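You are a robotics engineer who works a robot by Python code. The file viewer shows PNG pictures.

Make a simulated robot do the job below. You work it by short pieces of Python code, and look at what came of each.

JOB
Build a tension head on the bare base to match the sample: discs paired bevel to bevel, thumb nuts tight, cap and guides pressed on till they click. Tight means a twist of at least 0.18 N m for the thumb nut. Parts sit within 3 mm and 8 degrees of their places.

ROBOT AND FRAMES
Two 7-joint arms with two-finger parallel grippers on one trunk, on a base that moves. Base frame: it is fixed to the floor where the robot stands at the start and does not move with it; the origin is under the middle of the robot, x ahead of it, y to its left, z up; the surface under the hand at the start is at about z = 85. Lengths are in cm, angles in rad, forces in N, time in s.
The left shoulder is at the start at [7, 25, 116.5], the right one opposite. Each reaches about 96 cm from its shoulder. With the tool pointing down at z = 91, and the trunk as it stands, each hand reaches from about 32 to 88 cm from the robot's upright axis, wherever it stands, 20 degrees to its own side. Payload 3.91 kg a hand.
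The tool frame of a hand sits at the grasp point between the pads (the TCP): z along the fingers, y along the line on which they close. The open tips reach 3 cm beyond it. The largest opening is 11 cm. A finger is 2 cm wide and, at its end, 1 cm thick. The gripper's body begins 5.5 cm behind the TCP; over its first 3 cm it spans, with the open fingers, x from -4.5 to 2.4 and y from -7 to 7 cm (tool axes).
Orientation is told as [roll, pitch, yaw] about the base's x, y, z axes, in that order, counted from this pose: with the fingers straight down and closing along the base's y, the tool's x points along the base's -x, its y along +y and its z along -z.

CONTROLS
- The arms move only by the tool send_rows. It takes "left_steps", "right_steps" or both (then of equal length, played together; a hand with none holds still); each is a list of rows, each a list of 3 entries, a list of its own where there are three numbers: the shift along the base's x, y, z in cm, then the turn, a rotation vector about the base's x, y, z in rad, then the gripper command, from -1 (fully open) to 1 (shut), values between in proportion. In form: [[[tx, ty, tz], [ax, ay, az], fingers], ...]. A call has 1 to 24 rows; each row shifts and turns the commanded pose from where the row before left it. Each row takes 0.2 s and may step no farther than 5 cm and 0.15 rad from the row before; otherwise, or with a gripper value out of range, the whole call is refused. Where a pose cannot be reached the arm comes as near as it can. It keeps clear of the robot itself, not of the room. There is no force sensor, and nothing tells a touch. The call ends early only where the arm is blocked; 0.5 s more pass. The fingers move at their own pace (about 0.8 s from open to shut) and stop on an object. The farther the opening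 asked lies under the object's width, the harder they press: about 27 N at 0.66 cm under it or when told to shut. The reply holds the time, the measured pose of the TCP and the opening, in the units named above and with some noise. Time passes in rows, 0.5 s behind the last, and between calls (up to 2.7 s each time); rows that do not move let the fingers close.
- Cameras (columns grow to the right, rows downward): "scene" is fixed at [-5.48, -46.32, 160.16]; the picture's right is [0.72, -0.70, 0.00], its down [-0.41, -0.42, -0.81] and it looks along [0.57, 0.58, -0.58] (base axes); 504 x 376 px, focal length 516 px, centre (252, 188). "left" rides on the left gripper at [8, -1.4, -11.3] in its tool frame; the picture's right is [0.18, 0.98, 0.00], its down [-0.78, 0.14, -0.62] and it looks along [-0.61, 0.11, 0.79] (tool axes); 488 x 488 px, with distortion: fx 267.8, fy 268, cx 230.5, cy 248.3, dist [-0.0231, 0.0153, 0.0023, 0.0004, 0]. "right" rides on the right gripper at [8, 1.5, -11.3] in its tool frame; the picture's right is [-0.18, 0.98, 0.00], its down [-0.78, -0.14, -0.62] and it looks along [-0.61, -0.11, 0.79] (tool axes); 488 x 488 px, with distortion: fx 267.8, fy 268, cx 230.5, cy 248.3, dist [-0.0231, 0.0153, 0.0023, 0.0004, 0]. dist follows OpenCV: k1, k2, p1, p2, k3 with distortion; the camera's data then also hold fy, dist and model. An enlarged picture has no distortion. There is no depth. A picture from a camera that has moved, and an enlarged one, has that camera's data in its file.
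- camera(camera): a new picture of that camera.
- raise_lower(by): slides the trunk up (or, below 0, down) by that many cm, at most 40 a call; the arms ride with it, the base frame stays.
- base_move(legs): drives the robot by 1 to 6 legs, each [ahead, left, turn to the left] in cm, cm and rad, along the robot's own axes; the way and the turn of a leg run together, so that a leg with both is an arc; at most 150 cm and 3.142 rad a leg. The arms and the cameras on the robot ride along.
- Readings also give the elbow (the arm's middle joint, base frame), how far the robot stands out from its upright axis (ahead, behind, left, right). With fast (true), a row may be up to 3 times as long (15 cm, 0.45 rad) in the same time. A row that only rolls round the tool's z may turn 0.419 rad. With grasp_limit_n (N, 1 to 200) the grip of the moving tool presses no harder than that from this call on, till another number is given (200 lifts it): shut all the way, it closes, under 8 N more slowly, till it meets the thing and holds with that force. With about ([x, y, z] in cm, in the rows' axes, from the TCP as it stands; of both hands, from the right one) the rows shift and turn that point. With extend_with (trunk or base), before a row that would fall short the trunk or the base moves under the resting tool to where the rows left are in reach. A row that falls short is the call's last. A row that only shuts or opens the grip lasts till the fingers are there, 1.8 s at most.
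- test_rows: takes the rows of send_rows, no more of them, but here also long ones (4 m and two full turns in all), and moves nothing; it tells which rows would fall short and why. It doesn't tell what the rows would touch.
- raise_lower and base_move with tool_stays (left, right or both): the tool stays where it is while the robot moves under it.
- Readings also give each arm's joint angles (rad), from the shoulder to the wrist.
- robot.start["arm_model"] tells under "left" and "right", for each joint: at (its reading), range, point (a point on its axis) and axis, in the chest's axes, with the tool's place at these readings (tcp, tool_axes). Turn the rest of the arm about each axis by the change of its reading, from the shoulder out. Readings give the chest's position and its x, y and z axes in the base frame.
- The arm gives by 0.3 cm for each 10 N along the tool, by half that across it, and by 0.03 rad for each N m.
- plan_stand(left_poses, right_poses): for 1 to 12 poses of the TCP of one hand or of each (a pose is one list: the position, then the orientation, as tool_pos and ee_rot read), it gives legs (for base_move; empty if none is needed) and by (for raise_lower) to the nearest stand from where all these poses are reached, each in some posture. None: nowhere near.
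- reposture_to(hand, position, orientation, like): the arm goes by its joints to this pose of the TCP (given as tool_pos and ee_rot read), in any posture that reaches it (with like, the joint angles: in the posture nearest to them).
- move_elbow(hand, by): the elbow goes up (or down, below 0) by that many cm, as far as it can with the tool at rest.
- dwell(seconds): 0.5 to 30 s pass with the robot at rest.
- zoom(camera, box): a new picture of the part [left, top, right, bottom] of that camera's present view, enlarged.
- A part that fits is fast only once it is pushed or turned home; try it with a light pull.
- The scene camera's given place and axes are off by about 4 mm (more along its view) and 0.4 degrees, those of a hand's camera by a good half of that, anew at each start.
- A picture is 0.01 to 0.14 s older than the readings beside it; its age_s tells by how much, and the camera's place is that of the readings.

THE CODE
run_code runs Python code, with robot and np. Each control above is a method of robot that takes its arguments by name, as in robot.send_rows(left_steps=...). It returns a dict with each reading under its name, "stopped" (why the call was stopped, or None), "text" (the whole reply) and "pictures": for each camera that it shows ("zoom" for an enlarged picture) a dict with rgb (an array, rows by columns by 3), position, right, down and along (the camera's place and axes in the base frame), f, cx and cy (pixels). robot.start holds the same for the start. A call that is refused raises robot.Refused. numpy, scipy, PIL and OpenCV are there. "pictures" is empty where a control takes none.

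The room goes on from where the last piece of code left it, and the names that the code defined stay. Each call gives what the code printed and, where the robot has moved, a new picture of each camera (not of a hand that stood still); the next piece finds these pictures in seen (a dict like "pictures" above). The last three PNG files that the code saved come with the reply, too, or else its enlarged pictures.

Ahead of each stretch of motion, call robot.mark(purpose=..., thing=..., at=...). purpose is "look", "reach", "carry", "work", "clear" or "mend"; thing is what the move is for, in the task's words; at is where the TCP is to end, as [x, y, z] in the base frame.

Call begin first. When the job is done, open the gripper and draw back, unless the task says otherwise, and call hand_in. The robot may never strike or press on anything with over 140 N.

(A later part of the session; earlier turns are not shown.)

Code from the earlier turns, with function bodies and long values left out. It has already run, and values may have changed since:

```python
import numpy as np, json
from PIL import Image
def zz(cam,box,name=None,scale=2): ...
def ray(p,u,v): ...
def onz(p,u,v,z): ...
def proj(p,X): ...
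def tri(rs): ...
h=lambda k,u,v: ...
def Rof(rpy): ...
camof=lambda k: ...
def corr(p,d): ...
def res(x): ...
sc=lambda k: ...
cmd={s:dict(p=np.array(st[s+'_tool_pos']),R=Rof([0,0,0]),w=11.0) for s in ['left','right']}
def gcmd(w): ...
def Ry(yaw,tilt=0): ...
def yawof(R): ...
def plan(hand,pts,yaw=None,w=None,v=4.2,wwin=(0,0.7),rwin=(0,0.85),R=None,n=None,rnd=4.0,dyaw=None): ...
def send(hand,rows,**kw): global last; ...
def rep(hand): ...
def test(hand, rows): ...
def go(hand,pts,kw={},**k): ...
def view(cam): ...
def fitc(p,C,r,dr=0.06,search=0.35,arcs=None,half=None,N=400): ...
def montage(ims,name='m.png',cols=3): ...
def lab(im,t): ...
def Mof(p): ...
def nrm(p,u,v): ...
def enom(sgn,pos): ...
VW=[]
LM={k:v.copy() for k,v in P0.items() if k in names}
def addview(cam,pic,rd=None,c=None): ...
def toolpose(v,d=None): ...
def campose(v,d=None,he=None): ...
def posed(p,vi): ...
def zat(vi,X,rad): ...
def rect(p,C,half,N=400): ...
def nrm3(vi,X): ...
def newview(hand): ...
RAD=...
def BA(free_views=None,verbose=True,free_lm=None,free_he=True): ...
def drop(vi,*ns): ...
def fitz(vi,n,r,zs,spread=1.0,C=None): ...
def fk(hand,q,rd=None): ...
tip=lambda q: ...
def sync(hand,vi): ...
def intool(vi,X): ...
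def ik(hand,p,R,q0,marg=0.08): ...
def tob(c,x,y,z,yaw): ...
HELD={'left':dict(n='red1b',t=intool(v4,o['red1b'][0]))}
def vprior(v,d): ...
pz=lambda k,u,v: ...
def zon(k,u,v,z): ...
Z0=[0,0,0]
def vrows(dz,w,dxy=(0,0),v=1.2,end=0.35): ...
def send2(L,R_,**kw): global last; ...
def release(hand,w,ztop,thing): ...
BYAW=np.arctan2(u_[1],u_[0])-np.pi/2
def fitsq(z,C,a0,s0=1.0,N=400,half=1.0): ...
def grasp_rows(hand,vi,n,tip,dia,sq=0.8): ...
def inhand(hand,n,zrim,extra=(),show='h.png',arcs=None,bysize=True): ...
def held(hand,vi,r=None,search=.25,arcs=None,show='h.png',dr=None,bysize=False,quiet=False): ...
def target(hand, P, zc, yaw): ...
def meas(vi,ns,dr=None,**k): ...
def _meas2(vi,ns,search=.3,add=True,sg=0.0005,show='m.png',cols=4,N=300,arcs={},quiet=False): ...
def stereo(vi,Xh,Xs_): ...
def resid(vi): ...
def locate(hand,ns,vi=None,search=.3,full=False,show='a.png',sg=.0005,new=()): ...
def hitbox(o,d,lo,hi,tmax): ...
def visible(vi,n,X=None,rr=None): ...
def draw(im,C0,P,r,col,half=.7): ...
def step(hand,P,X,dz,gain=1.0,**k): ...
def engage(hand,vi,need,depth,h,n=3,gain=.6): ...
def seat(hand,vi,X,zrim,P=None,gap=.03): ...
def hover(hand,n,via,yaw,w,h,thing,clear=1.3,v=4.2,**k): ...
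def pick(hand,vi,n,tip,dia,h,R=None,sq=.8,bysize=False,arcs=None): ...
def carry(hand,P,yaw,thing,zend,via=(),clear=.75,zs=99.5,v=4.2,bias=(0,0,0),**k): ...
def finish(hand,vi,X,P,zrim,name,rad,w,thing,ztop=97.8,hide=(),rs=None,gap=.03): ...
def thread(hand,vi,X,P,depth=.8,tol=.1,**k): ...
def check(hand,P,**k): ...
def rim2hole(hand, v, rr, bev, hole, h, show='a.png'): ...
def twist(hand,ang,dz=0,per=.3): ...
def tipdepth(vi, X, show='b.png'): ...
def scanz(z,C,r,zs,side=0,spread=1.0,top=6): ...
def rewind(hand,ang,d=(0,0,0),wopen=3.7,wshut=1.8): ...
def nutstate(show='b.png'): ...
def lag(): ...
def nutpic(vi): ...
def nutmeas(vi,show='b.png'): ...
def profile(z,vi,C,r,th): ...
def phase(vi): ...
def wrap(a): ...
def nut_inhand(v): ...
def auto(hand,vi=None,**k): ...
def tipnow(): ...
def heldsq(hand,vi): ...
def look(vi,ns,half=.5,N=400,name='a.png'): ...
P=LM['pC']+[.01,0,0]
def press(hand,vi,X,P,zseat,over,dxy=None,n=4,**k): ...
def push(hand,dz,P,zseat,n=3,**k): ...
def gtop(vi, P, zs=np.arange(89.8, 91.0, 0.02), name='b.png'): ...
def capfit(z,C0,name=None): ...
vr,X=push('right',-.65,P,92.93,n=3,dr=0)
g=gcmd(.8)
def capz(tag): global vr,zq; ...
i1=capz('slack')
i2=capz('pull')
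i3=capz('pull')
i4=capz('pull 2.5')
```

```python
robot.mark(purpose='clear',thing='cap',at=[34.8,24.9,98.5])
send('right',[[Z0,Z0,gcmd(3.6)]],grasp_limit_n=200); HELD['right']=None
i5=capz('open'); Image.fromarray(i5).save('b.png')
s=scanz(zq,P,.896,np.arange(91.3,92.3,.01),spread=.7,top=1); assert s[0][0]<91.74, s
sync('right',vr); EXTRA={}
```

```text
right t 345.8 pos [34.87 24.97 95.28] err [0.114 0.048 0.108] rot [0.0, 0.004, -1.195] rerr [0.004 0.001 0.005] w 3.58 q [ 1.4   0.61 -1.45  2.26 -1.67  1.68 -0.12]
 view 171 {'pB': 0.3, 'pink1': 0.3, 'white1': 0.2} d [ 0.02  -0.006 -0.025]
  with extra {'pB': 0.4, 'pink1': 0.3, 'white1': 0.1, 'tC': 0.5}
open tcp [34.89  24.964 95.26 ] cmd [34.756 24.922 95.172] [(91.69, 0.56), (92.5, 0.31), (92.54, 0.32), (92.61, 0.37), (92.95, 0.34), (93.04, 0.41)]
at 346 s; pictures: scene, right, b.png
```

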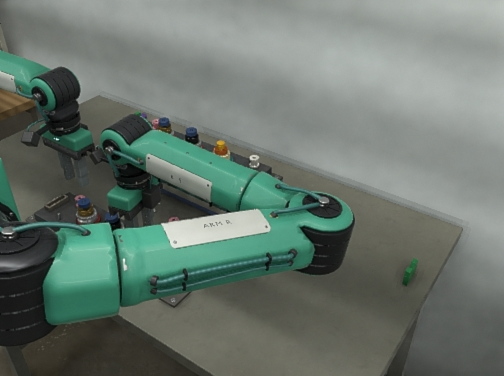

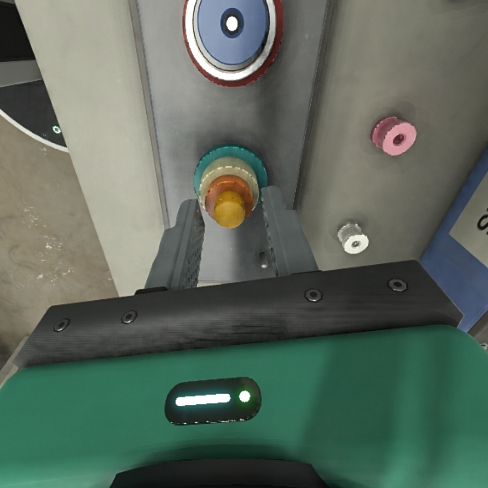

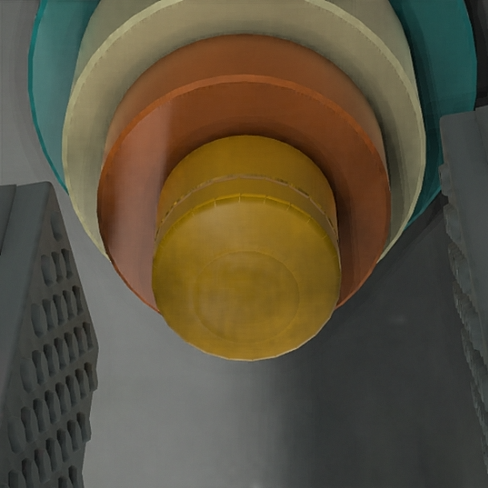

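```python
p=cmd['right']['p']; W1=LM['white1']
robot.mark(purpose='reach',thing='white guide',at=[47.2,20.7,88.1])
go('right',[[p[0],p[1],99.3],[W1[0],W1[1],98.5],[W1[0],W1[1],91.3]],yaw=BYAW,w=3.6,v=4.2,rnd=4,rwin=(.05,.8))
vr=auto('right',new=['white1']); print(toolpose(VW[vr])[0],LM['white1'])
```

```text
right t 349.5 pos [47.06 20.74 91.19] err [-0.155  0.032 -0.11 ] rot [0.0, 0.004, 0.185] rerr [-0.001  0.004  0.003] w 3.58 q [ 1.37  0.73 -1.48  1.99 -1.73  1.59 -1.89]
 view 172 {'kFR': 0.3, 'pink1': 0.1} d [-0.104  0.049 -0.018]
white1 d [ 0.001 -0.006  0.   ] r 1.098
[46.956 20.792 91.172] [47.215 20.709 86.969]
at 349 s; pictures: scene, right, a.png, n.png
```

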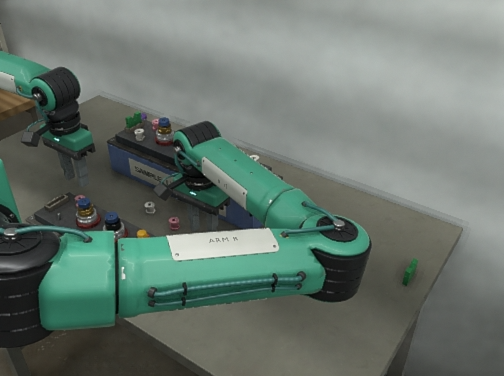

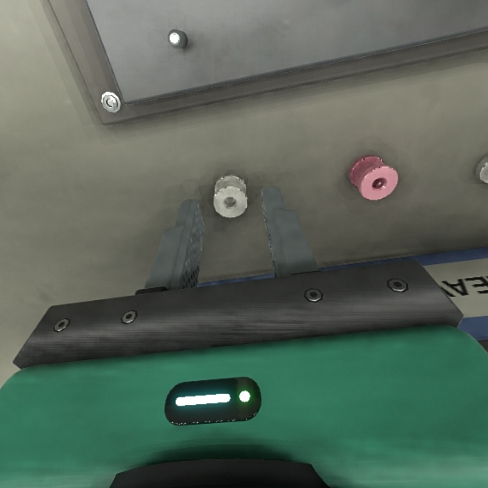

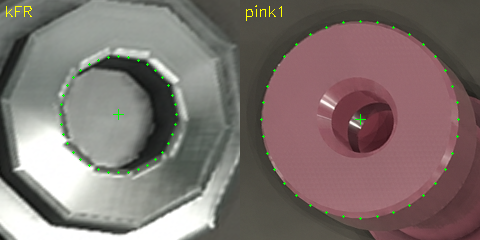

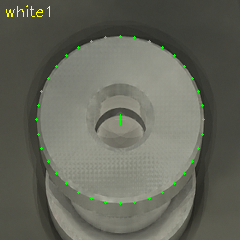

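```python
vr=pick('right',vr,'white1',.38,2.2,2.16)
print(rim2hole('right',vr,1.1,.06,.43,2.2)); print(toolpose(VW[vr])[0])
```

```text
right t 351.2 pos [47.36 20.57 88.24] err [ 0.145 -0.139  0.05 ] rot [0.0, 0.005, 0.184] rerr [-0.001  0.005  0.002] w 2.11 q [ 1.33  0.72 -1.51  1.96 -1.78  1.55 -1.91]
 view 173 {'kFR': 0.1, 'pink1': 0.2} d [ 0.087 -0.004 -0.054]
held white1 world [47.287 20.527 86.969] tool [ 0.159 -0.009  1.217] moved [ 0.164 -0.01   0.001] r 1.101 dz by size -0.049
grip ok True tips over table 0.38
rim [47.288 20.527 86.969] r 1.100 by size [47.29  20.527 86.964] hole [47.307 20.524 87.024] r 0.431
[ 0.14  -0.016  1.162]
-0.004705026185717998
[47.447 20.566 88.186]
at 351 s; pictures: scene, right, h.png, a.png
```

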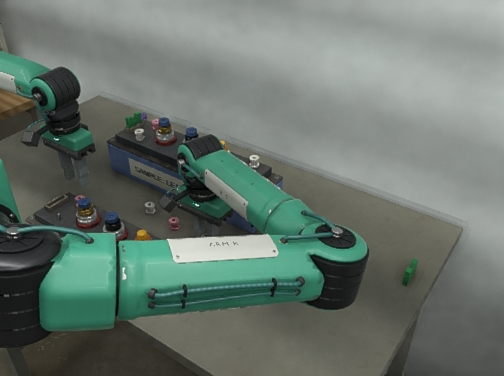

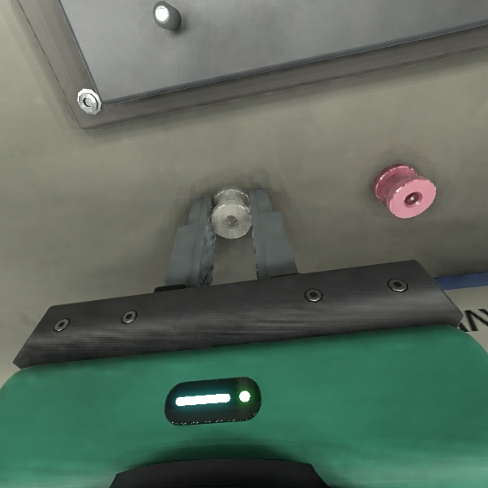

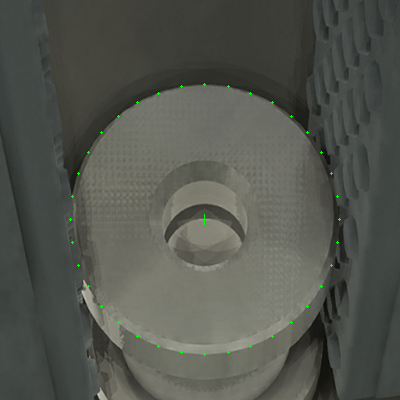

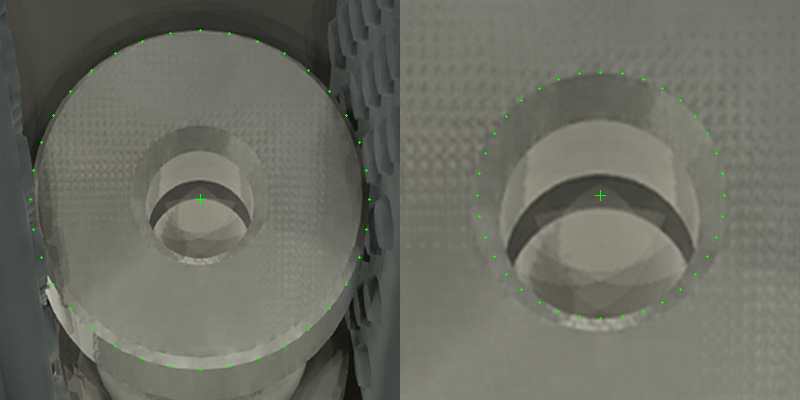

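```python
HELD['right']=dict(n='white1',t=np.array([.155,-.01,1.217]),h=2.16,R=1.1); RAD['white1']=1.1
PR=LM['nWR'].copy()
carry('right',PR,BYAW,'white guide',89.96,zs=95.2)
EXTRA={'tC':((-1.2,1.2),.001)}
vr=auto('right'); XR,t=held('right',vr,dr=0); print('off',PR-XR); HELD['right']['t']=t
print({n:round(visible(vr,n),2) for n in ['kNR','kFR','pB','pink1','tC','nPR','nWR']})
look(vr,['nPR','kNR','kFR'],half=.7,N=300,name='b.png')
```

```text
right t 353.2 pos [38.71 18.69 93.59] err [-0.422  0.101  0.037] rot [0.0, 0.005, 0.184] rerr [-0.001  0.005  0.002] w 2.12 q [ 1.37  0.8  -1.46  2.25 -1.7   1.63 -1.7 ]
 view 174 {'kNR': 0.6, 'kFR': 0.9} d [ 0.076 -0.021 -0.065]
  with extra {'kNR': 0.7, 'kFR': 0.3, 'tC': 1.1}
held white1 world [38.63  18.622 92.286] tool [ 0.158 -0.008  1.217] moved [0.003 0.002 0.   ] r 1.100 dz by size 0.000
off [ 0.351 -0.071 -2.86 ]
{'kNR': np.float64(1.0), 'kFR': np.float64(1.0), 'pB': np.float64(0.0), 'pink1': np.float64(0.33), 'tC': np.float64(1.0), 'nPR': np.float64(1.0), 'nWR': np.float64(0.0)}
at 353 s; pictures: scene, right, a.png, h.png, b.png
```

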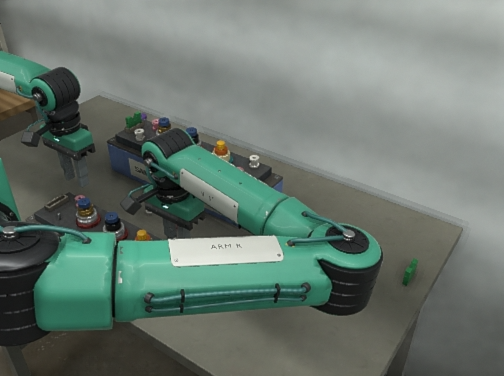

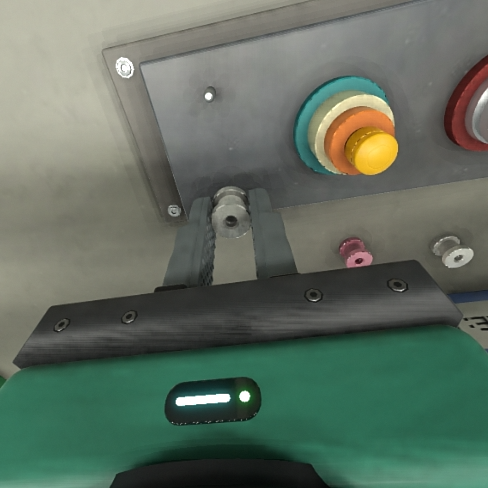

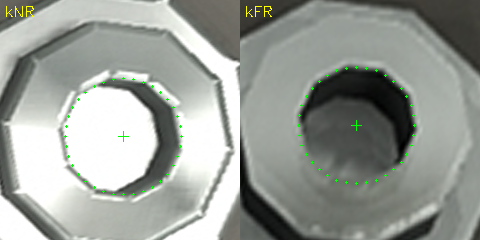

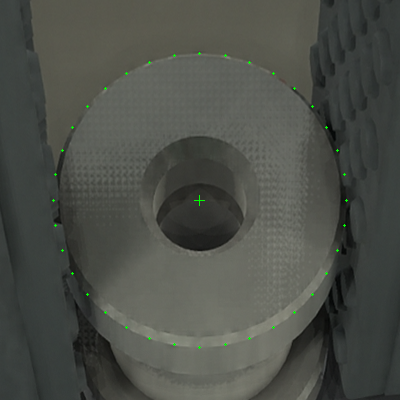

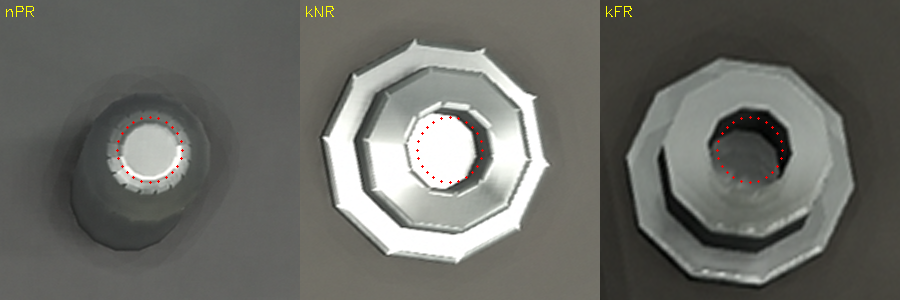

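```python
sync('right',vr)
vr,XR,ok=thread('right',vr,XR,PR,depth=1.0,tol=.11,dr=0); print(ok,XR); assert ok
robot.mark(purpose='work',thing='white guide',at=[39.1,18.6,91.2])
vr,XR=press('right',vr,XR,PR,89.96,1.0,n=4,dr=0); print(toolpose(VW[vr])[0],cmd['right']['p'])
z=zat(vr,np.r_[PR[:2],89.0],2.6); Image.fromarray(z['rgb']).save('a.png')
```

```text
right t 354.0 pos [39.11 18.47 93.22] err [ 0.076 -0.14   0.167] rot [0.0, 0.005, 0.184] rerr [-0.001  0.005  0.002] w 2.12 q [ 1.37  0.81 -1.47  2.24 -1.7   1.62 -1.72]
 drop kFR 3.6
 view 175 {'kNR': 0.1} d [ 0.083  0.007 -0.031]
  with extra {'kNR': 0.2, 'tC': 0.4}
  asked [ 0.245 -0.05  -0.45 ] got [ 0.399 -0.168 -0.274] off [-0.048  0.097 -2.586] slip [ 0.    -0.001  0.   ]
right t 355.2 pos [39.24 18.54 91.67] err [ 0.075 -0.002 -0.132] rot [0.003, 0.009, 0.185] rerr [0.001 0.009 0.003] w 2.12 q [ 1.34  0.81 -1.48  2.23 -1.74  1.6  -1.73]
 view 176 {'kNR': 0.2, 'kFR': 0.4} d [-0.012  0.019  0.021]
  with extra {'kNR': 0.4, 'kFR': 0.9, 'tC': 0.5}
held white1 world [39.061 18.52  90.463] tool [ 0.159 -0.007  1.217] moved [0.001 0.001 0.   ] r 1.100 dz by size 0.000
off [-0.08   0.031 -1.037] short -0.12
True [39.061 18.52  90.463]
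right t 356.4 pos [39.09 18.61 90.89] err [-0.097  0.04   0.714] rot [0.001, 0.002, 0.185] rerr [0.001 0.002 0.003] w 2.14 q [ 1.33  0.81 -1.49  2.23 -1.76  1.6  -1.73]
 drop kFR 4.6
 view 177 {'kNR': 0.2} d [ 0.094 -0.07   0.021]
  with extra {'kNR': 0.4, 'tC': 0.3}
held white1 world [39.146 18.539 89.727] tool [ 0.035 -0.01   1.217] moved [-0.123 -0.002 -0.   ] r 1.100 dz by size 0.000
above seat -0.233 off [-0.165  0.012] force ~26 N
[39.18  18.555 90.943] [39.187 18.57  90.176]
at 356 s; pictures: scene, right, h.png, a.png
```

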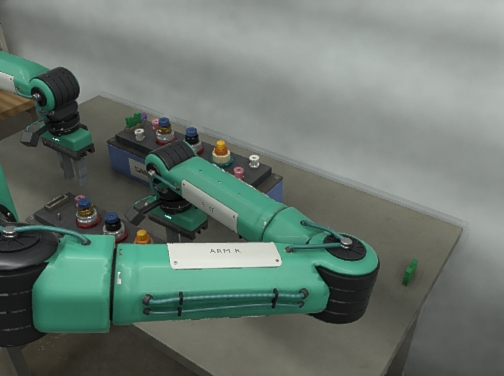

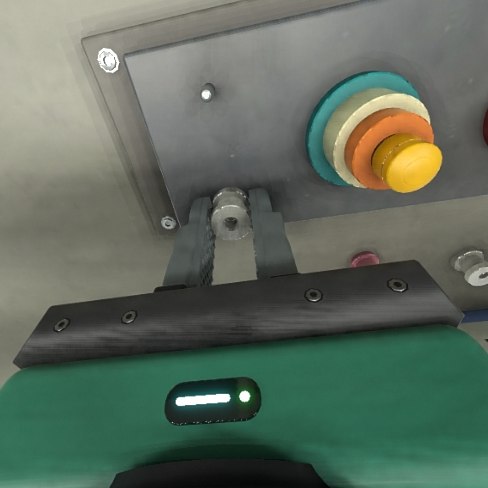

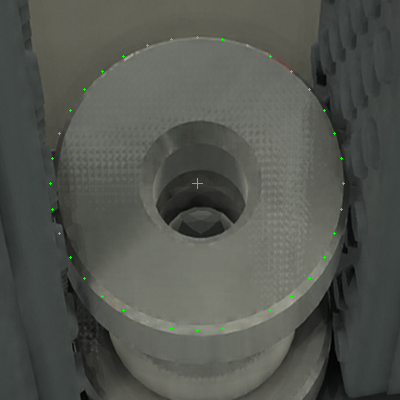

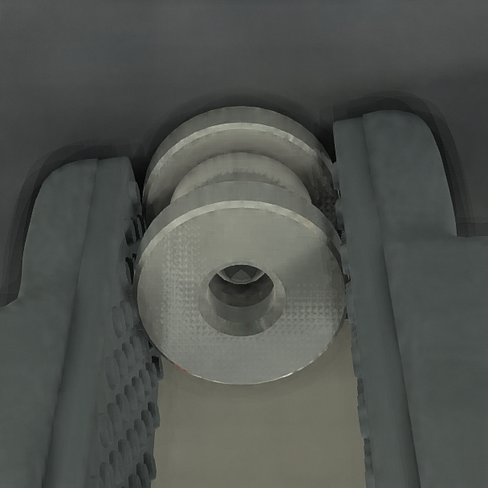

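```python
def gpos(vi,P,zr=89.96,name='b.png'):
    z=zat(vi,np.r_[P[:2],zr],1.8); X,r,im=fitc(z,np.r_[P[:2],zr],1.1,dr=0,search=.4,N=400); 
    if name: Image.fromarray(im).save(name)
    return X,im
def pull(hand,vi,P,zr=89.96,rise=.5,resid=.15):
    g=gcmd(cmd[hand]['w']); p0=toolpose(VW[vi])[0].copy(); X0,i0=gpos(vi,P,zr,None); dz=p0[2]-resid-cmd[hand]['p'][2]
    send(hand,[[[0,0,dz*.55],Z0,g],[[0,0,dz*.45],Z0,g]])
    n=int(round((rise+resid)/.085)); send(hand,[[Z0,Z0,g]]+[[[0,0,(rise+resid)/n],Z0,g]]*n,grasp_limit_n=2.5)
    vi=auto(hand,show=None); p1=toolpose(VW[vi])[0]; X1,i1=gpos(vi,P,zr,None); montage([i0,i1],'b.png')
    print('hand moved',p1-p0,'part seems moved',X1-X0,'at',X1); return vi,p1-p0,X1-X0
vr,dh,dp=pull('right',vr,PR)
```

```text
right t 356.9 pos [39.1  18.61 90.89] err [-0.087  0.04   0.097] rot [-0.001, 0.004, 0.185] rerr [-0.002  0.004  0.003] w 2.11 q [ 1.33  0.8  -1.49  2.23 -1.76  1.6  -1.73]
right t 359.0 pos [39.17 18.62 91.49] err [-0.017  0.05   0.047] rot [-0.001, 0.004, 0.185] rerr [-0.002  0.004  0.003] w 2.17 q [ 1.34  0.8  -1.48  2.23 -1.75  1.6  -1.73]
 view 178 {'kNR': 0.3, 'kFR': 0.6} d [ 0.042 -0.024 -0.118]
  with extra {'kNR': 0.5, 'kFR': 0.6, 'tC': 1.4}
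hand moved [0.029 0.033 0.403] part seems moved [0.316 0.052 0.   ] at [39.295 18.562 89.96 ]
at 359 s; pictures: scene, right, b.png
```

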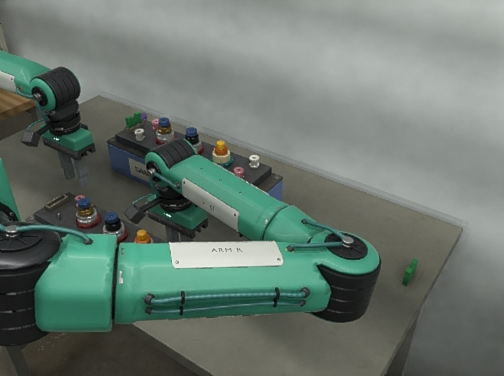

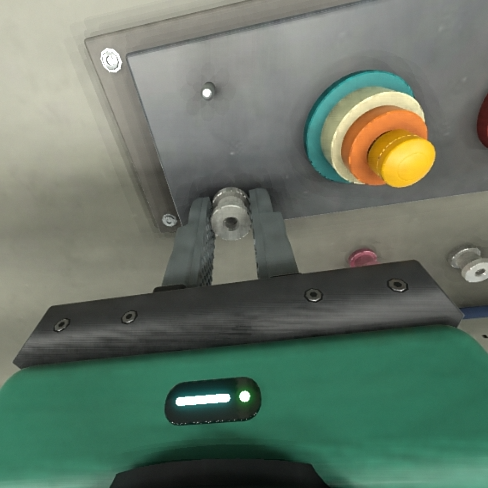

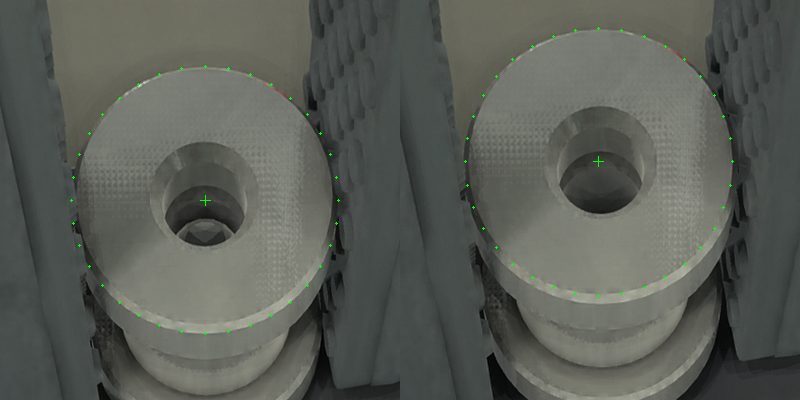

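```python
robot.mark(purpose='mend',thing='white guide',at=[39.1,18.6,91.3])
g=gcmd(cmd['right']['w']); g0=gcmd(2.7); p=toolpose(VW[vr])[0]; d=np.r_[PR[:2]+[.1,.02],0]-np.r_[p[:2],0]
send('right',[[[d[0],d[1],-.15],Z0,g],[Z0,Z0,g0],[Z0,Z0,g]],grasp_limit_n=200)
vr=auto('right',show=None); pt,Rt=toolpose(VW[vr]); print(pt)
HELD['right']['t']=Rt.T@(np.r_[PR[:2],89.96]-pt); XR,t=held('right',vr,dr=0); HELD['right']['t']=t
z=zat(vr,np.r_[PR[:2],89.0],2.6); Image.fromarray(z['rgb']).save('a.png')
```

```text
right t 360.4 pos [39.08 18.58 91.22] err [ 0.022  0.026 -0.073] rot [-0.006, 0.002, 0.187] rerr [-0.006  0.001  0.005] w 2.13 q [ 1.34  0.8  -1.49  2.24 -1.76  1.61 -1.72]
 view 179 {'kNR': 0.0} d [-0.004  0.028 -0.001]
  with extra {'kNR': 0.4, 'tC': 0.9}
[39.085 18.601 91.223]
held white1 world [39.003 18.553 89.96 ] tool [ 0.087 -0.024  1.263] moved [-0.022 -0.002 -0.   ] r 1.100 dz by size 0.000
at 360 s; pictures: scene, h.png, a.png
```

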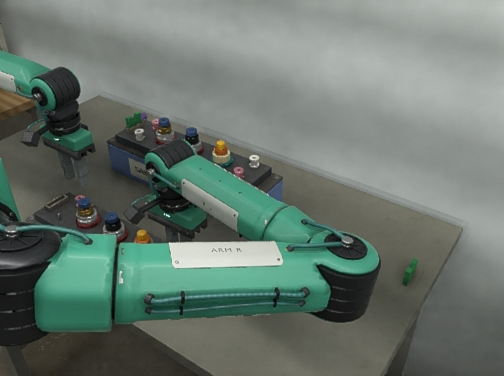

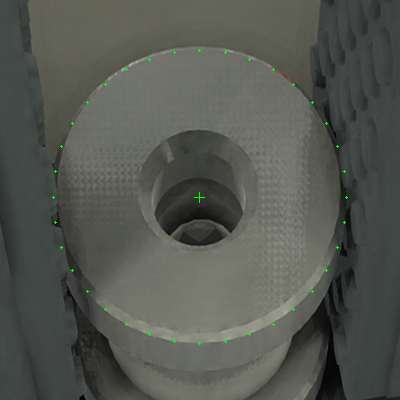

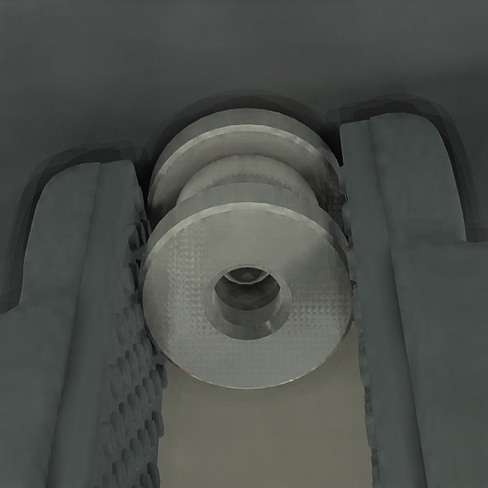

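```python
sync('right',vr); d=(PR-XR)[:2]
send('right',[[[0,0,.6],Z0,g],[[0,0,1.3],Z0,g],[[0,0,1.2],Z0,g],[[0,0,.5],Z0,g],[[d[0],d[1],-.7],Z0,g],[[0,0,-.7],Z0,g]])
vr,XR=check('right',PR,dr=0); print('gap',XR[2]-2.16-PR[2])
if np.linalg.norm((PR-XR)[:2])<.11:
    engage('right',vr,PR-XR,1.1,2.16,gain=.6); vr=auto('right',show=None); XR,t=held('right',vr,dr=0); ok=abs(XR[2]-2.16+1.1-PR[2])<.25
else:
    sync('right',vr); vr,XR,ok=thread('right',vr,XR,PR,depth=1.1,tol=.1,dr=0)
print(ok,PR-XR); assert ok
robot.mark(purpose='work',thing='white guide',at=[39.1,18.6,91.2])
vr,XR=press('right',vr,XR,PR,89.96,.2,n=2,dr=0); print(toolpose(VW[vr])[0],cmd['right']['p']); i1=HELD['right']['im']
vr,XR=push('right',-.55,PR,89.96,n=3,dr=0); print(toolpose(VW[vr])[0],cmd['right']['p']); montage([i1,HELD['right']['im']],'a.png')
```

```text
right t 361.9 pos [38.92 18.55 93.47] err [-0.142 -0.049  0.047] rot [-0.004, 0.003, 0.188] rerr [-0.004  0.002  0.006] w 2.13 q [ 1.36  0.8  -1.46  2.25 -1.7   1.64 -1.71]
 view 180 {'kNR': 0.7, 'kFR': 0.9} d [ 0.042  0.01  -0.085]
  with extra {'kNR': 0.9, 'kFR': 0.7, 'tC': 1.1}
held white1 world [38.882 18.507 92.099] tool [ 0.087 -0.021  1.263] moved [-0.     0.003 -0.   ] r 1.100 dz by size 0.000
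off [ 0.098  0.044 -2.672]
gap 0.5124455923430418
right t 363.1 pos [39.14 18.62 92.  ] err [0.116 0.043 0.251] rot [-0.004, 0.003, 0.188] rerr [-0.004  0.002  0.006] w 2.13 q [ 1.34  0.8  -1.47  2.24 -1.74  1.62 -1.72]
 view 181 {'kNR': 0.5, 'kFR': 0.9} d [ 0.027 -0.057 -0.079]
  with extra {'kNR': 0.8, 'kFR': 0.7, 'tC': 0.9}
held white1 world [39.086 18.514 90.639] tool [ 0.086 -0.02   1.263] moved [-0.001  0.001 -0.   ] r 1.100 dz by size 0.000
True [-0.105  0.037 -1.213]
right t 363.7 pos [39.13 18.55 91.22] err [ 0.011 -0.023  0.197] rot [-0.002, 0.003, 0.188] rerr [-0.003  0.003  0.006] w 2.13 q [ 1.33  0.8  -1.48  2.23 -1.76  1.61 -1.72]
 view 182 {'kNR': 0.7, 'kFR': 0.9} d [ 0.002  0.038 -0.042]
  with extra {'kNR': 1.0, 'kFR': 1.2, 'tC': 1.0}
held white1 world [39.045 18.542 89.895] tool [ 0.087 -0.02   1.263] moved [-0.     0.001 -0.   ] r 1.100 dz by size 0.000
above seat -0.065 off [-0.064  0.009] force ~5 N
[39.129 18.582 91.158] [39.119 18.573 91.023]
right t 364.5 pos [39.13 18.55 91.21] err [ 0.011 -0.023  0.737] rot [-0.005, 0.0, 0.187] rerr [-0.005 -0.001  0.005] w 2.13 q [ 1.33  0.8  -1.48  2.23 -1.76  1.61 -1.72]
 view 183 {'kNR': 0.2} d [-0.025  0.075 -0.004]
  with extra {'kNR': 0.6, 'tC': 0.9}
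held white1 world [39.043 18.544 89.866] tool [ 0.081 -0.021  1.263] moved [-0.006  0.001 -0.   ] r 1.100 dz by size 0.000
above seat -0.094 off [-0.062  0.007] tcp z 91.13
[39.117 18.586 91.129] [39.119 18.573 90.473]
at 365 s; pictures: scene, h.png, a.png
```

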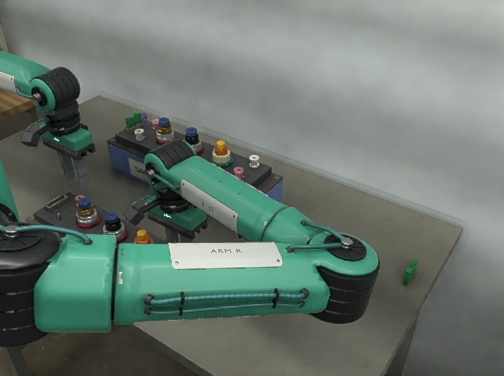

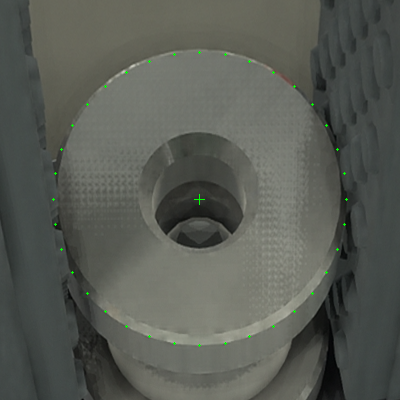

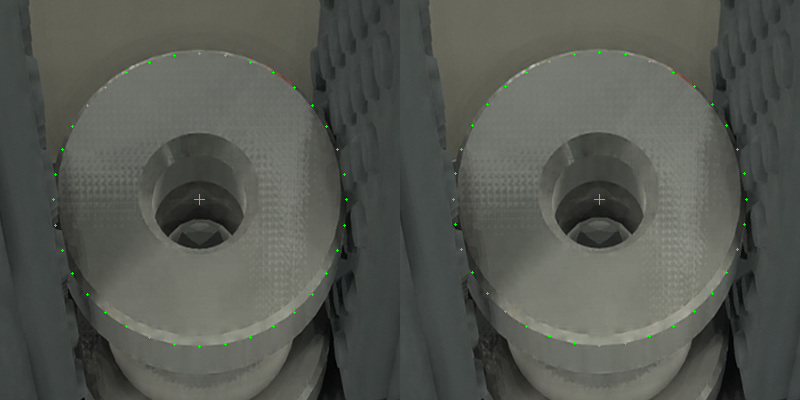

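```python
def pull1(hand,vi,P,zr=89.96,resid=.15,need=.15):
    g=gcmd(cmd[hand]['w']); p0=toolpose(VW[vi])[0].copy(); dz=p0[2]-resid-cmd[hand]['p'][2]
    send(hand,[[[0,0,dz*.55],Z0,g],[[0,0,dz*.45],Z0,g]])
    send(hand,[[Z0,Z0,g]]*2,grasp_limit_n=1)
    vi=auto(hand,show=None); p0=toolpose(VW[vi])[0].copy(); X0,i0=gpos(vi,P,zr,None); up=resid+.25
    for i in range(2):
        n=int(round(up/.1)); send(hand,[[[0,0,up/n],Z0,g]]*n)
        vi=auto(hand,show=None); p1=toolpose(VW[vi])[0]; X1,i1=gpos(vi,P,zr,None); montage([i0,i1],'b.png')
        print('hand moved',p1-p0,'part seems moved',X1-X0,'at',X1)
        if p1[2]-p0[2]>need: break
        up=.2
    return vi,p1-p0,X1-X0
vr,XR=push('right',-.25,PR,89.96,n=1,dr=0); print(toolpose(VW[vr])[0],cmd['right']['p'])
vr,dh,dp=pull1('right',vr,PR)
```

```text
right t 365.0 pos [39.12 18.55 91.19] err [ 0.001 -0.023  0.967] rot [-0.008, -0.003, 0.187] rerr [-0.007 -0.004  0.005] w 2.13 q [ 1.32  0.8  -1.48  2.23 -1.76  1.61 -1.72]
 view 184 {'kNR': 0.2} d [-0.016  0.054 -0.041]
  with extra {'kNR': 0.4, 'tC': 0.5}
held white1 world [39.046 18.542 89.846] tool [ 0.074 -0.02   1.263] moved [-0.013  0.001  0.   ] r 1.100 dz by size 0.000
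above seat -0.114 off [-0.065  0.009] tcp z 91.11
[39.11  18.583 91.109] [39.119 18.573 90.223]
right t 365.6 pos [39.13 18.55 91.18] err [ 0.011 -0.023  0.221] rot [-0.008, -0.001, 0.187] rerr [-0.008 -0.002  0.005] w 2.13 q [ 1.33  0.8  -1.48  2.23 -1.76  1.61 -1.72]
right t 366.3 pos [39.18 18.66 90.94] err [ 0.061  0.087 -0.019] rot [0.003, 0.0, 0.188] rerr [0.003 0.001 0.006] w 2.18 q [ 1.32  0.8  -1.48  2.23 -1.76  1.6  -1.73]
 view 185 {'kNR': 0.4, 'kFR': 0.8} d [-0.019 -0.079  0.078]
  with extra {'kNR': 0.8, 'kFR': 1.3, 'tC': 0.8}
right t 367.3 pos [38.95 18.56 91.14] err [-0.169 -0.013 -0.219] rot [0.003, -0.002, 0.188] rerr [ 0.003 -0.001  0.006] w 2.18 q [ 1.32  0.81 -1.48  2.24 -1.76  1.61 -1.72]
 view 186 {'kNR': 0.1} d [ 0.098  0.011 -0.024]
  with extra {'kNR': 0.2, 'tC': 0.4}
hand moved [-0.111 -0.025  0.06 ] part seems moved [ 0.017 -0.008  0.   ] at [39.014 18.532 89.96 ]
right t 368.1 pos [39.03 18.58 91.42] err [-0.089  0.007 -0.139] rot [0.003, 0.0, 0.188] rerr [0.003 0.001 0.006] w 2.18 q [ 1.33  0.81 -1.48  2.24 -1.76  1.61 -1.72]
 view 187 {'kNR': 0.1} d [ 0.027  0.001 -0.035]
  with extra {'kNR': 0.3, 'tC': 0.6}
hand moved [-0.098 -0.019  0.329] part seems moved [0.001 0.    0.   ] at [38.998 18.54  89.96 ]
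at 368 s; pictures: scene, h.png, b.png
```

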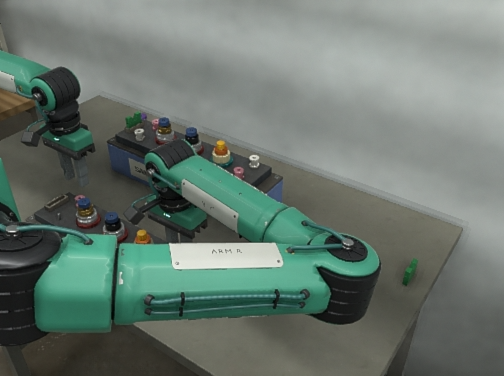

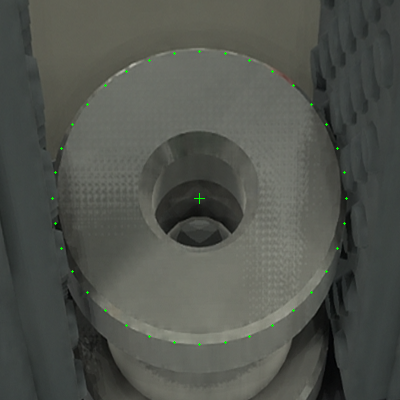

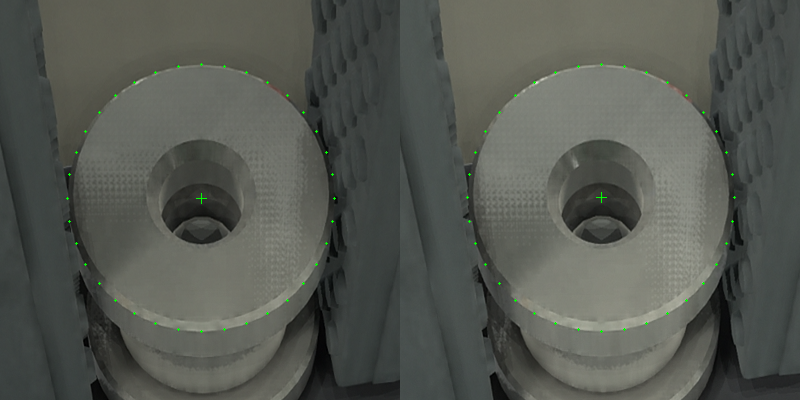

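```python
sync('right',vr); p=cmd['right']['p']; K1=LM['pink1']
robot.mark(purpose='clear',thing='white guide',at=[39.1,18.6,95.0])
send('right',[[Z0,Z0,gcmd(3.6)]],grasp_limit_n=200); HELD['right']=None; EXTRA={}
robot.mark(purpose='reach',thing='pink guide',at=[45.8,29.7,88.2])
go('right',[[p[0],p[1],96.0],[K1[0],K1[1],95.5],[K1[0],K1[1],91.3]],yaw=BYAW,w=3.6,v=4.2,rnd=3)
vr=auto('right',new=['pink1']); print(toolpose(VW[vr])[0],LM['pink1'])
```

```text
right t 369.5 pos [39.12 18.65 91.44] err [0.055 0.096 0.11 ] rot [0.003, 0.003, 0.189] rerr [0.002 0.004 0.007] w 3.6 q [ 1.35  0.8  -1.49  2.24 -1.74  1.6  -1.72]
right t 371.4 pos [45.89 29.93 91.49] err [0.045 0.184 0.19 ] rot [0.003, 0.002, 0.188] rerr [0.003 0.003 0.006] w 3.6 q [ 1.38  0.49 -1.49  1.88 -1.73  1.61 -1.77]
 view 188 {'white2': 0.2} d [0.028 0.045 0.048]
pink1 d [ 0.005 -0.016  0.   ] r 1.100
[45.928 29.989 91.514] [45.849 29.746 86.969]
at 371 s; pictures: scene, right, a.png, n.png
```

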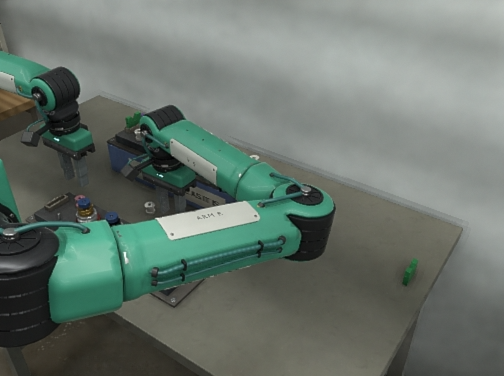

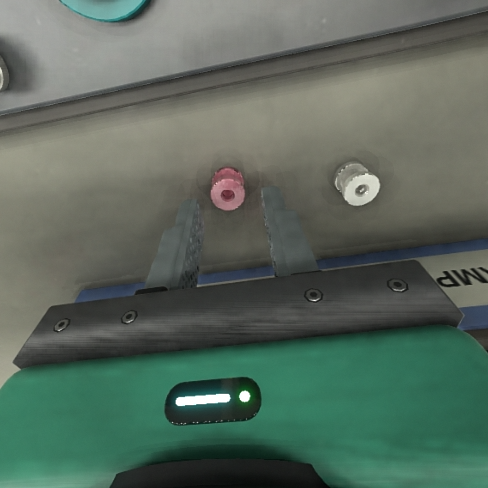

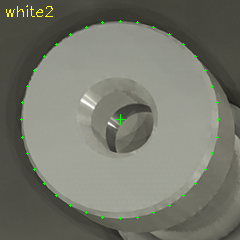

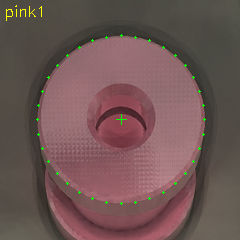

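```python
vr=pick('right',vr,'pink1',.45,2.2,2.16); RAD['pink1']=1.1
print(toolpose(VW[vr])[0],HELD['right']['t']); i1=HELD['right']['im']
assert np.linalg.norm(HELD['right']['t'][:2])<.35
PR=LM['nPR'].copy()
carry('right',PR,BYAW,'pink guide',89.96,zs=97.3,bias=(.15,0,0))
EXTRA={'tC':((-1.2,1.2),.001)}
vr=auto('right'); XR,t=held('right',vr,dr=0); print('off',PR-XR); HELD['right']['t']=t
print({n:round(visible(vr,n),2) for n in ['kNR','kFR','pB','tC','nPR','nWR']})
montage([i1,HELD['right']['im']],'h.png')
```

```text
right t 373.9 pos [45.64 29.84 88.2 ] err [-0.209  0.094 -0.06 ] rot [0.003, 0.004, 0.188] rerr [0.002 0.004 0.006] w 2.09 q [ 1.34  0.5  -1.52  1.88 -1.78  1.57 -1.77]
 view 189 {'white2': 0.2} d [ 0.049 -0.097 -0.031]
held pink1 world [45.851 29.777 86.969] tool [-0.17   0.     1.199] moved [-0.165  0.003 -0.001] r 1.095 dz by size -0.108
grip ok True tips over table 0.36
[45.689 29.743 88.169] [-0.17   0.     1.199]
right t 376.2 pos [32.96 17.53 93.44] err [-0.109  0.104 -0.095] rot [0.003, 0.004, 0.188] rerr [0.002 0.004 0.006] w 2.09 q [ 1.34  0.83 -1.46  2.42 -1.72  1.64 -1.57]
 view 190 {'kNR': 0.4} d [ 0.07  -0.086  0.033]
  with extra {'kNR': 0.5, 'tC': 0.2}
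held pink1 world [33.191 17.477 92.271] tool [-0.169  0.001  1.199] moved [0.001 0.    0.   ] r 1.100 dz by size 0.000
off [-0.104 -0.019 -2.845]
{'kNR': np.float64(1.0), 'kFR': np.float64(0.0), 'pB': np.float64(0.0), 'tC': np.float64(1.0), 'nPR': np.float64(0.0), 'nWR': np.float64(0.42)}
at 376 s; pictures: scene, right, a.png, h.png
```

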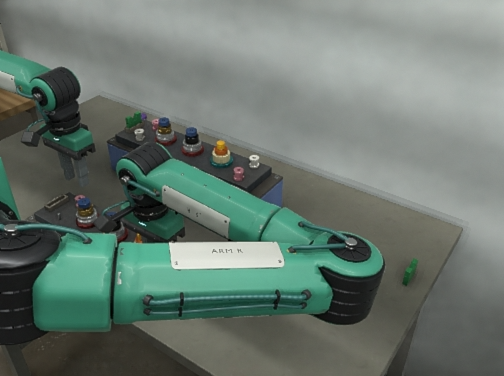

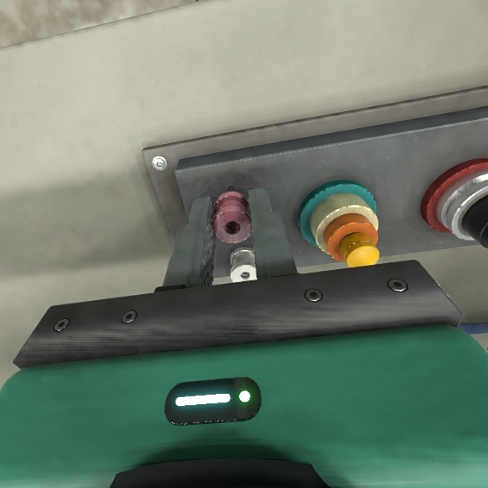

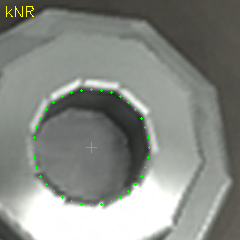

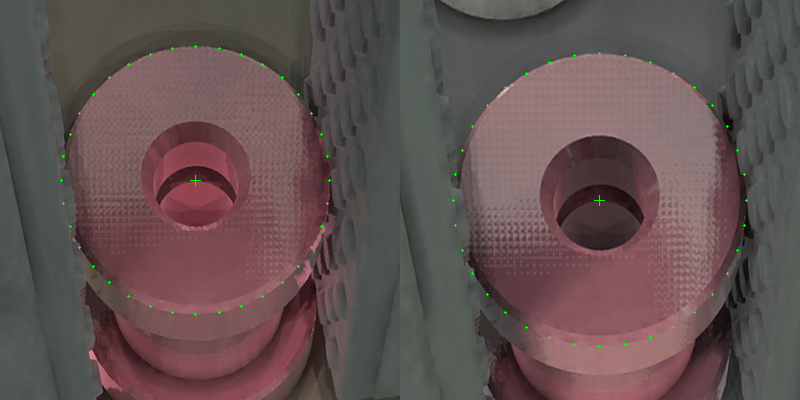

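```python
EXTRA={'tC':((-1.2,1.2),.001),'fB':((-.8,.8),.001)}
vr=auto('right',vi=vr,show=None); XR,t=held('right',vr,dr=0); print('off',PR-XR); assert np.linalg.norm((PR-XR)[:2])<.25
sync('right',vr); vr,XR,ok=thread('right',vr,XR,PR,depth=1.1,tol=.1,dr=0)
print(ok,PR-XR); assert ok
robot.mark(purpose='work',thing='pink guide',at=[32.9,17.4,91.2])
vr,XR=press('right',vr,XR,PR,89.96,.25,n=2,dr=0); print(toolpose(VW[vr])[0],cmd['right']['p']); i1=HELD['right']['im']
vr,XR=push('right',-.7,PR,89.96,n=4,dr=0); print(toolpose(VW[vr])[0],cmd['right']['p']); montage([i1,HELD['right']['im']],'a.png')
```

```text
view 190 {'tC': 0.3, 'kNR': 0.5} d [ 0.071 -0.085  0.029]
  with extra {'kNR': 0.6, 'tC': 0.7, 'fB': 0.5}
held pink1 world [33.184 17.48  92.284] tool [-0.169  0.001  1.199] moved [ 0. -0.  0.] r 1.100 dz by size 0.000
off [-0.097 -0.023 -2.858]
right t 376.9 pos [33.08 17.31 93.25] err [ 0.126 -0.121  0.215] rot [0.002, 0.004, 0.189] rerr [0.001 0.004 0.007] w 2.09 q [ 1.34  0.83 -1.47  2.42 -1.73  1.64 -1.57]
 view 191 {'kNR': 0.3} d [-0.06   0.038 -0.061]
  with extra {'kNR': 0.4, 'tC': 0.7, 'fB': 0.3}
  asked [-0.068 -0.016 -0.448] got [ 0.003 -0.105 -0.315] off [-0.1    0.082 -2.544] slip [-0.     0.001  0.   ]
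right t 377.6 pos [32.84 17.39 93.11] err [-0.054 -0.091  0.208] rot [0.003, 0.004, 0.185] rerr [0.002 0.004 0.003] w 2.09 q [ 1.33  0.83 -1.47  2.42 -1.74  1.64 -1.57]
 view 192 {'kNR': 0.3} d [ 0.114 -0.029  0.001]
  with extra {'kNR': 0.8, 'tC': 0.8, 'fB': 0.8}
  asked [-0.06   0.049 -0.134] got [-0.058  0.005 -0.129] off [-0.043  0.078 -2.415] slip [0.    0.001 0.   ]
right t 378.7 pos [32.94 17.37 91.64] err [-0.008 -0.014 -0.046] rot [0.002, 0.006, 0.19] rerr [0.001 0.006 0.008] w 2.09 q [ 1.31  0.83 -1.49  2.41 -1.78  1.62 -1.58]
 view 193 {'kNR': 0.2} d [0.013 0.022 0.04 ]
  with extra {'kNR': 0.2, 'tC': 0.4}
held pink1 world [33.124 17.416 90.454] tool [-0.167  0.001  1.199] moved [0.001 0.    0.   ] r 1.100 dz by size 0.000
off [-0.038  0.042 -1.029] short -0.03
True [-0.038  0.042 -1.029]
right t 379.5 pos [32.79 17.42 91.41] err [-0.157  0.017  0.5  ] rot [0.002, 0.0, 0.187] rerr [0.002 0.    0.005] w 2.09 q [ 1.3   0.83 -1.5   2.41 -1.79  1.62 -1.58]
 view 194 {'kNR': 0.2} d [ 0.086  0.032 -0.079]
  with extra {'kNR': 0.6, 'tC': 1.1}
held pink1 world [33.075 17.457 90.038] tool [-0.168  0.001  1.199] moved [0.001 0.001 0.   ] r 1.100 dz by size 0.000
above seat 0.078 off [0.012 0.   ] force ~11 N
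[32.912 17.423 91.237] [32.947 17.403 90.91 ]
right t 380.6 pos [32.96 17.48 91.28] err [0.013 0.077 1.07 ] rot [0.001, -0.004, 0.189] rerr [ 0.002 -0.004  0.007] w 2.12 q [ 1.29  0.83 -1.5   2.41 -1.8   1.62 -1.58]
 view 195 {'kNR': 0.3} d [-0.08  -0.034 -0.048]
  with extra {'kNR': 0.2, 'tC': 0.9}
held pink1 world [33.133 17.458 89.953] tool [-0.219 -0.008  1.199] moved [-0.05  -0.008  0.   ] r 1.100 dz by size 0.000
above seat -0.007 off [-0.047 -0.   ] tcp z 91.15
[32.913 17.421 91.151] [32.947 17.403 90.21 ]
at 381 s; pictures: scene, right, h.png, a.png
```

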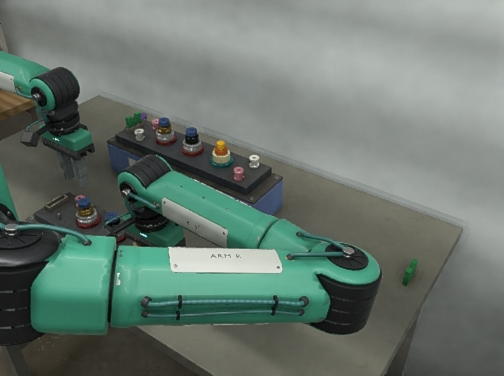

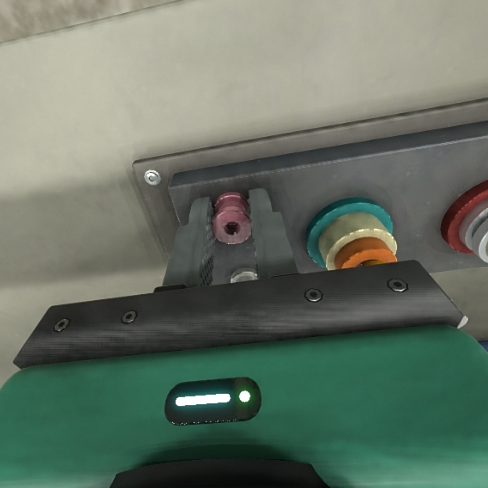

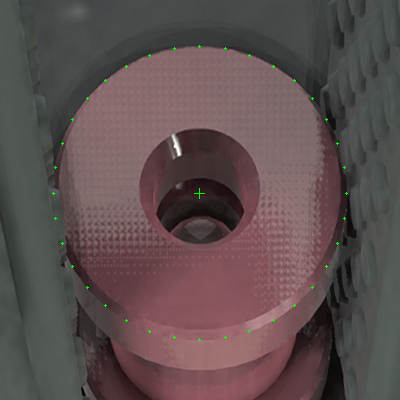

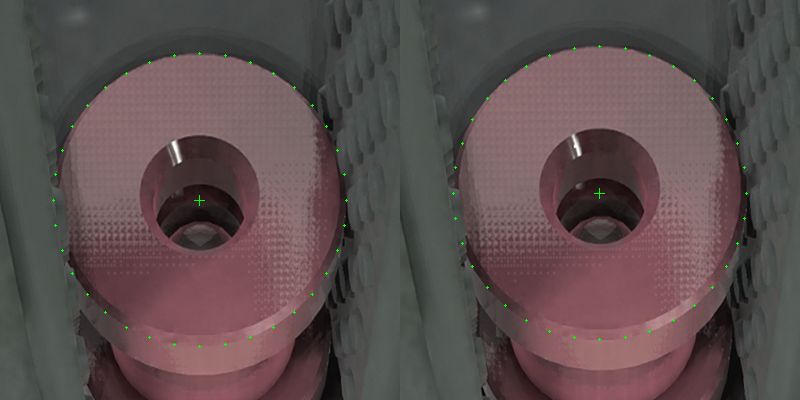

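```python
vr,dh,dp=pull1('right',vr,PR)
```

```text
right t 381.4 pos [32.96 17.48 91.28] err [0.013 0.077 0.279] rot [0.001, -0.001, 0.189] rerr [ 0.001 -0.001  0.007] w 2.1 q [ 1.3   0.83 -1.5   2.41 -1.79  1.62 -1.58]
right t 382.1 pos [33.01 17.49 91.27] err [0.063 0.087 0.269] rot [0.002, 0.005, 0.181] rerr [ 0.001  0.005 -0.001] w 2.18 q [ 1.3   0.83 -1.5   2.4  -1.79  1.62 -1.58]
 view 196 {'kNR': 0.2} d [-0.079 -0.04  -0.072]
  with extra {'kNR': 0.2, 'tC': 0.8}
right t 383.2 pos [33.1  17.53 91.28] err [ 0.153  0.127 -0.121] rot [0.002, 0.005, 0.181] rerr [ 0.001  0.005 -0.001] w 2.18 q [ 1.3   0.83 -1.49  2.4  -1.78  1.62 -1.58]
 view 197 {'kNR': 0.2} d [-0.038 -0.084 -0.044]
  with extra {'kNR': 0.2, 'tC': 0.6}
hand moved [0.109 0.012 0.085] part seems moved [-0.014 -0.007  0.   ] at [33.119 17.448 89.96 ]
right t 383.9 pos [32.99 17.54 91.39] err [ 0.043  0.137 -0.211] rot [0.002, 0.003, 0.181] rerr [ 0.001  0.003 -0.001] w 2.18 q [ 1.3   0.83 -1.49  2.41 -1.78  1.62 -1.57]
 view 198 {'kNR': 0.2} d [ 0.08  -0.072  0.062]
  with extra {'kNR': 0.3, 'tC': 0.6}
hand moved [0.132 0.023 0.274] part seems moved [-0.015 -0.003  0.   ] at [33.118 17.452 89.96 ]
at 384 s; pictures: scene, b.png
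```

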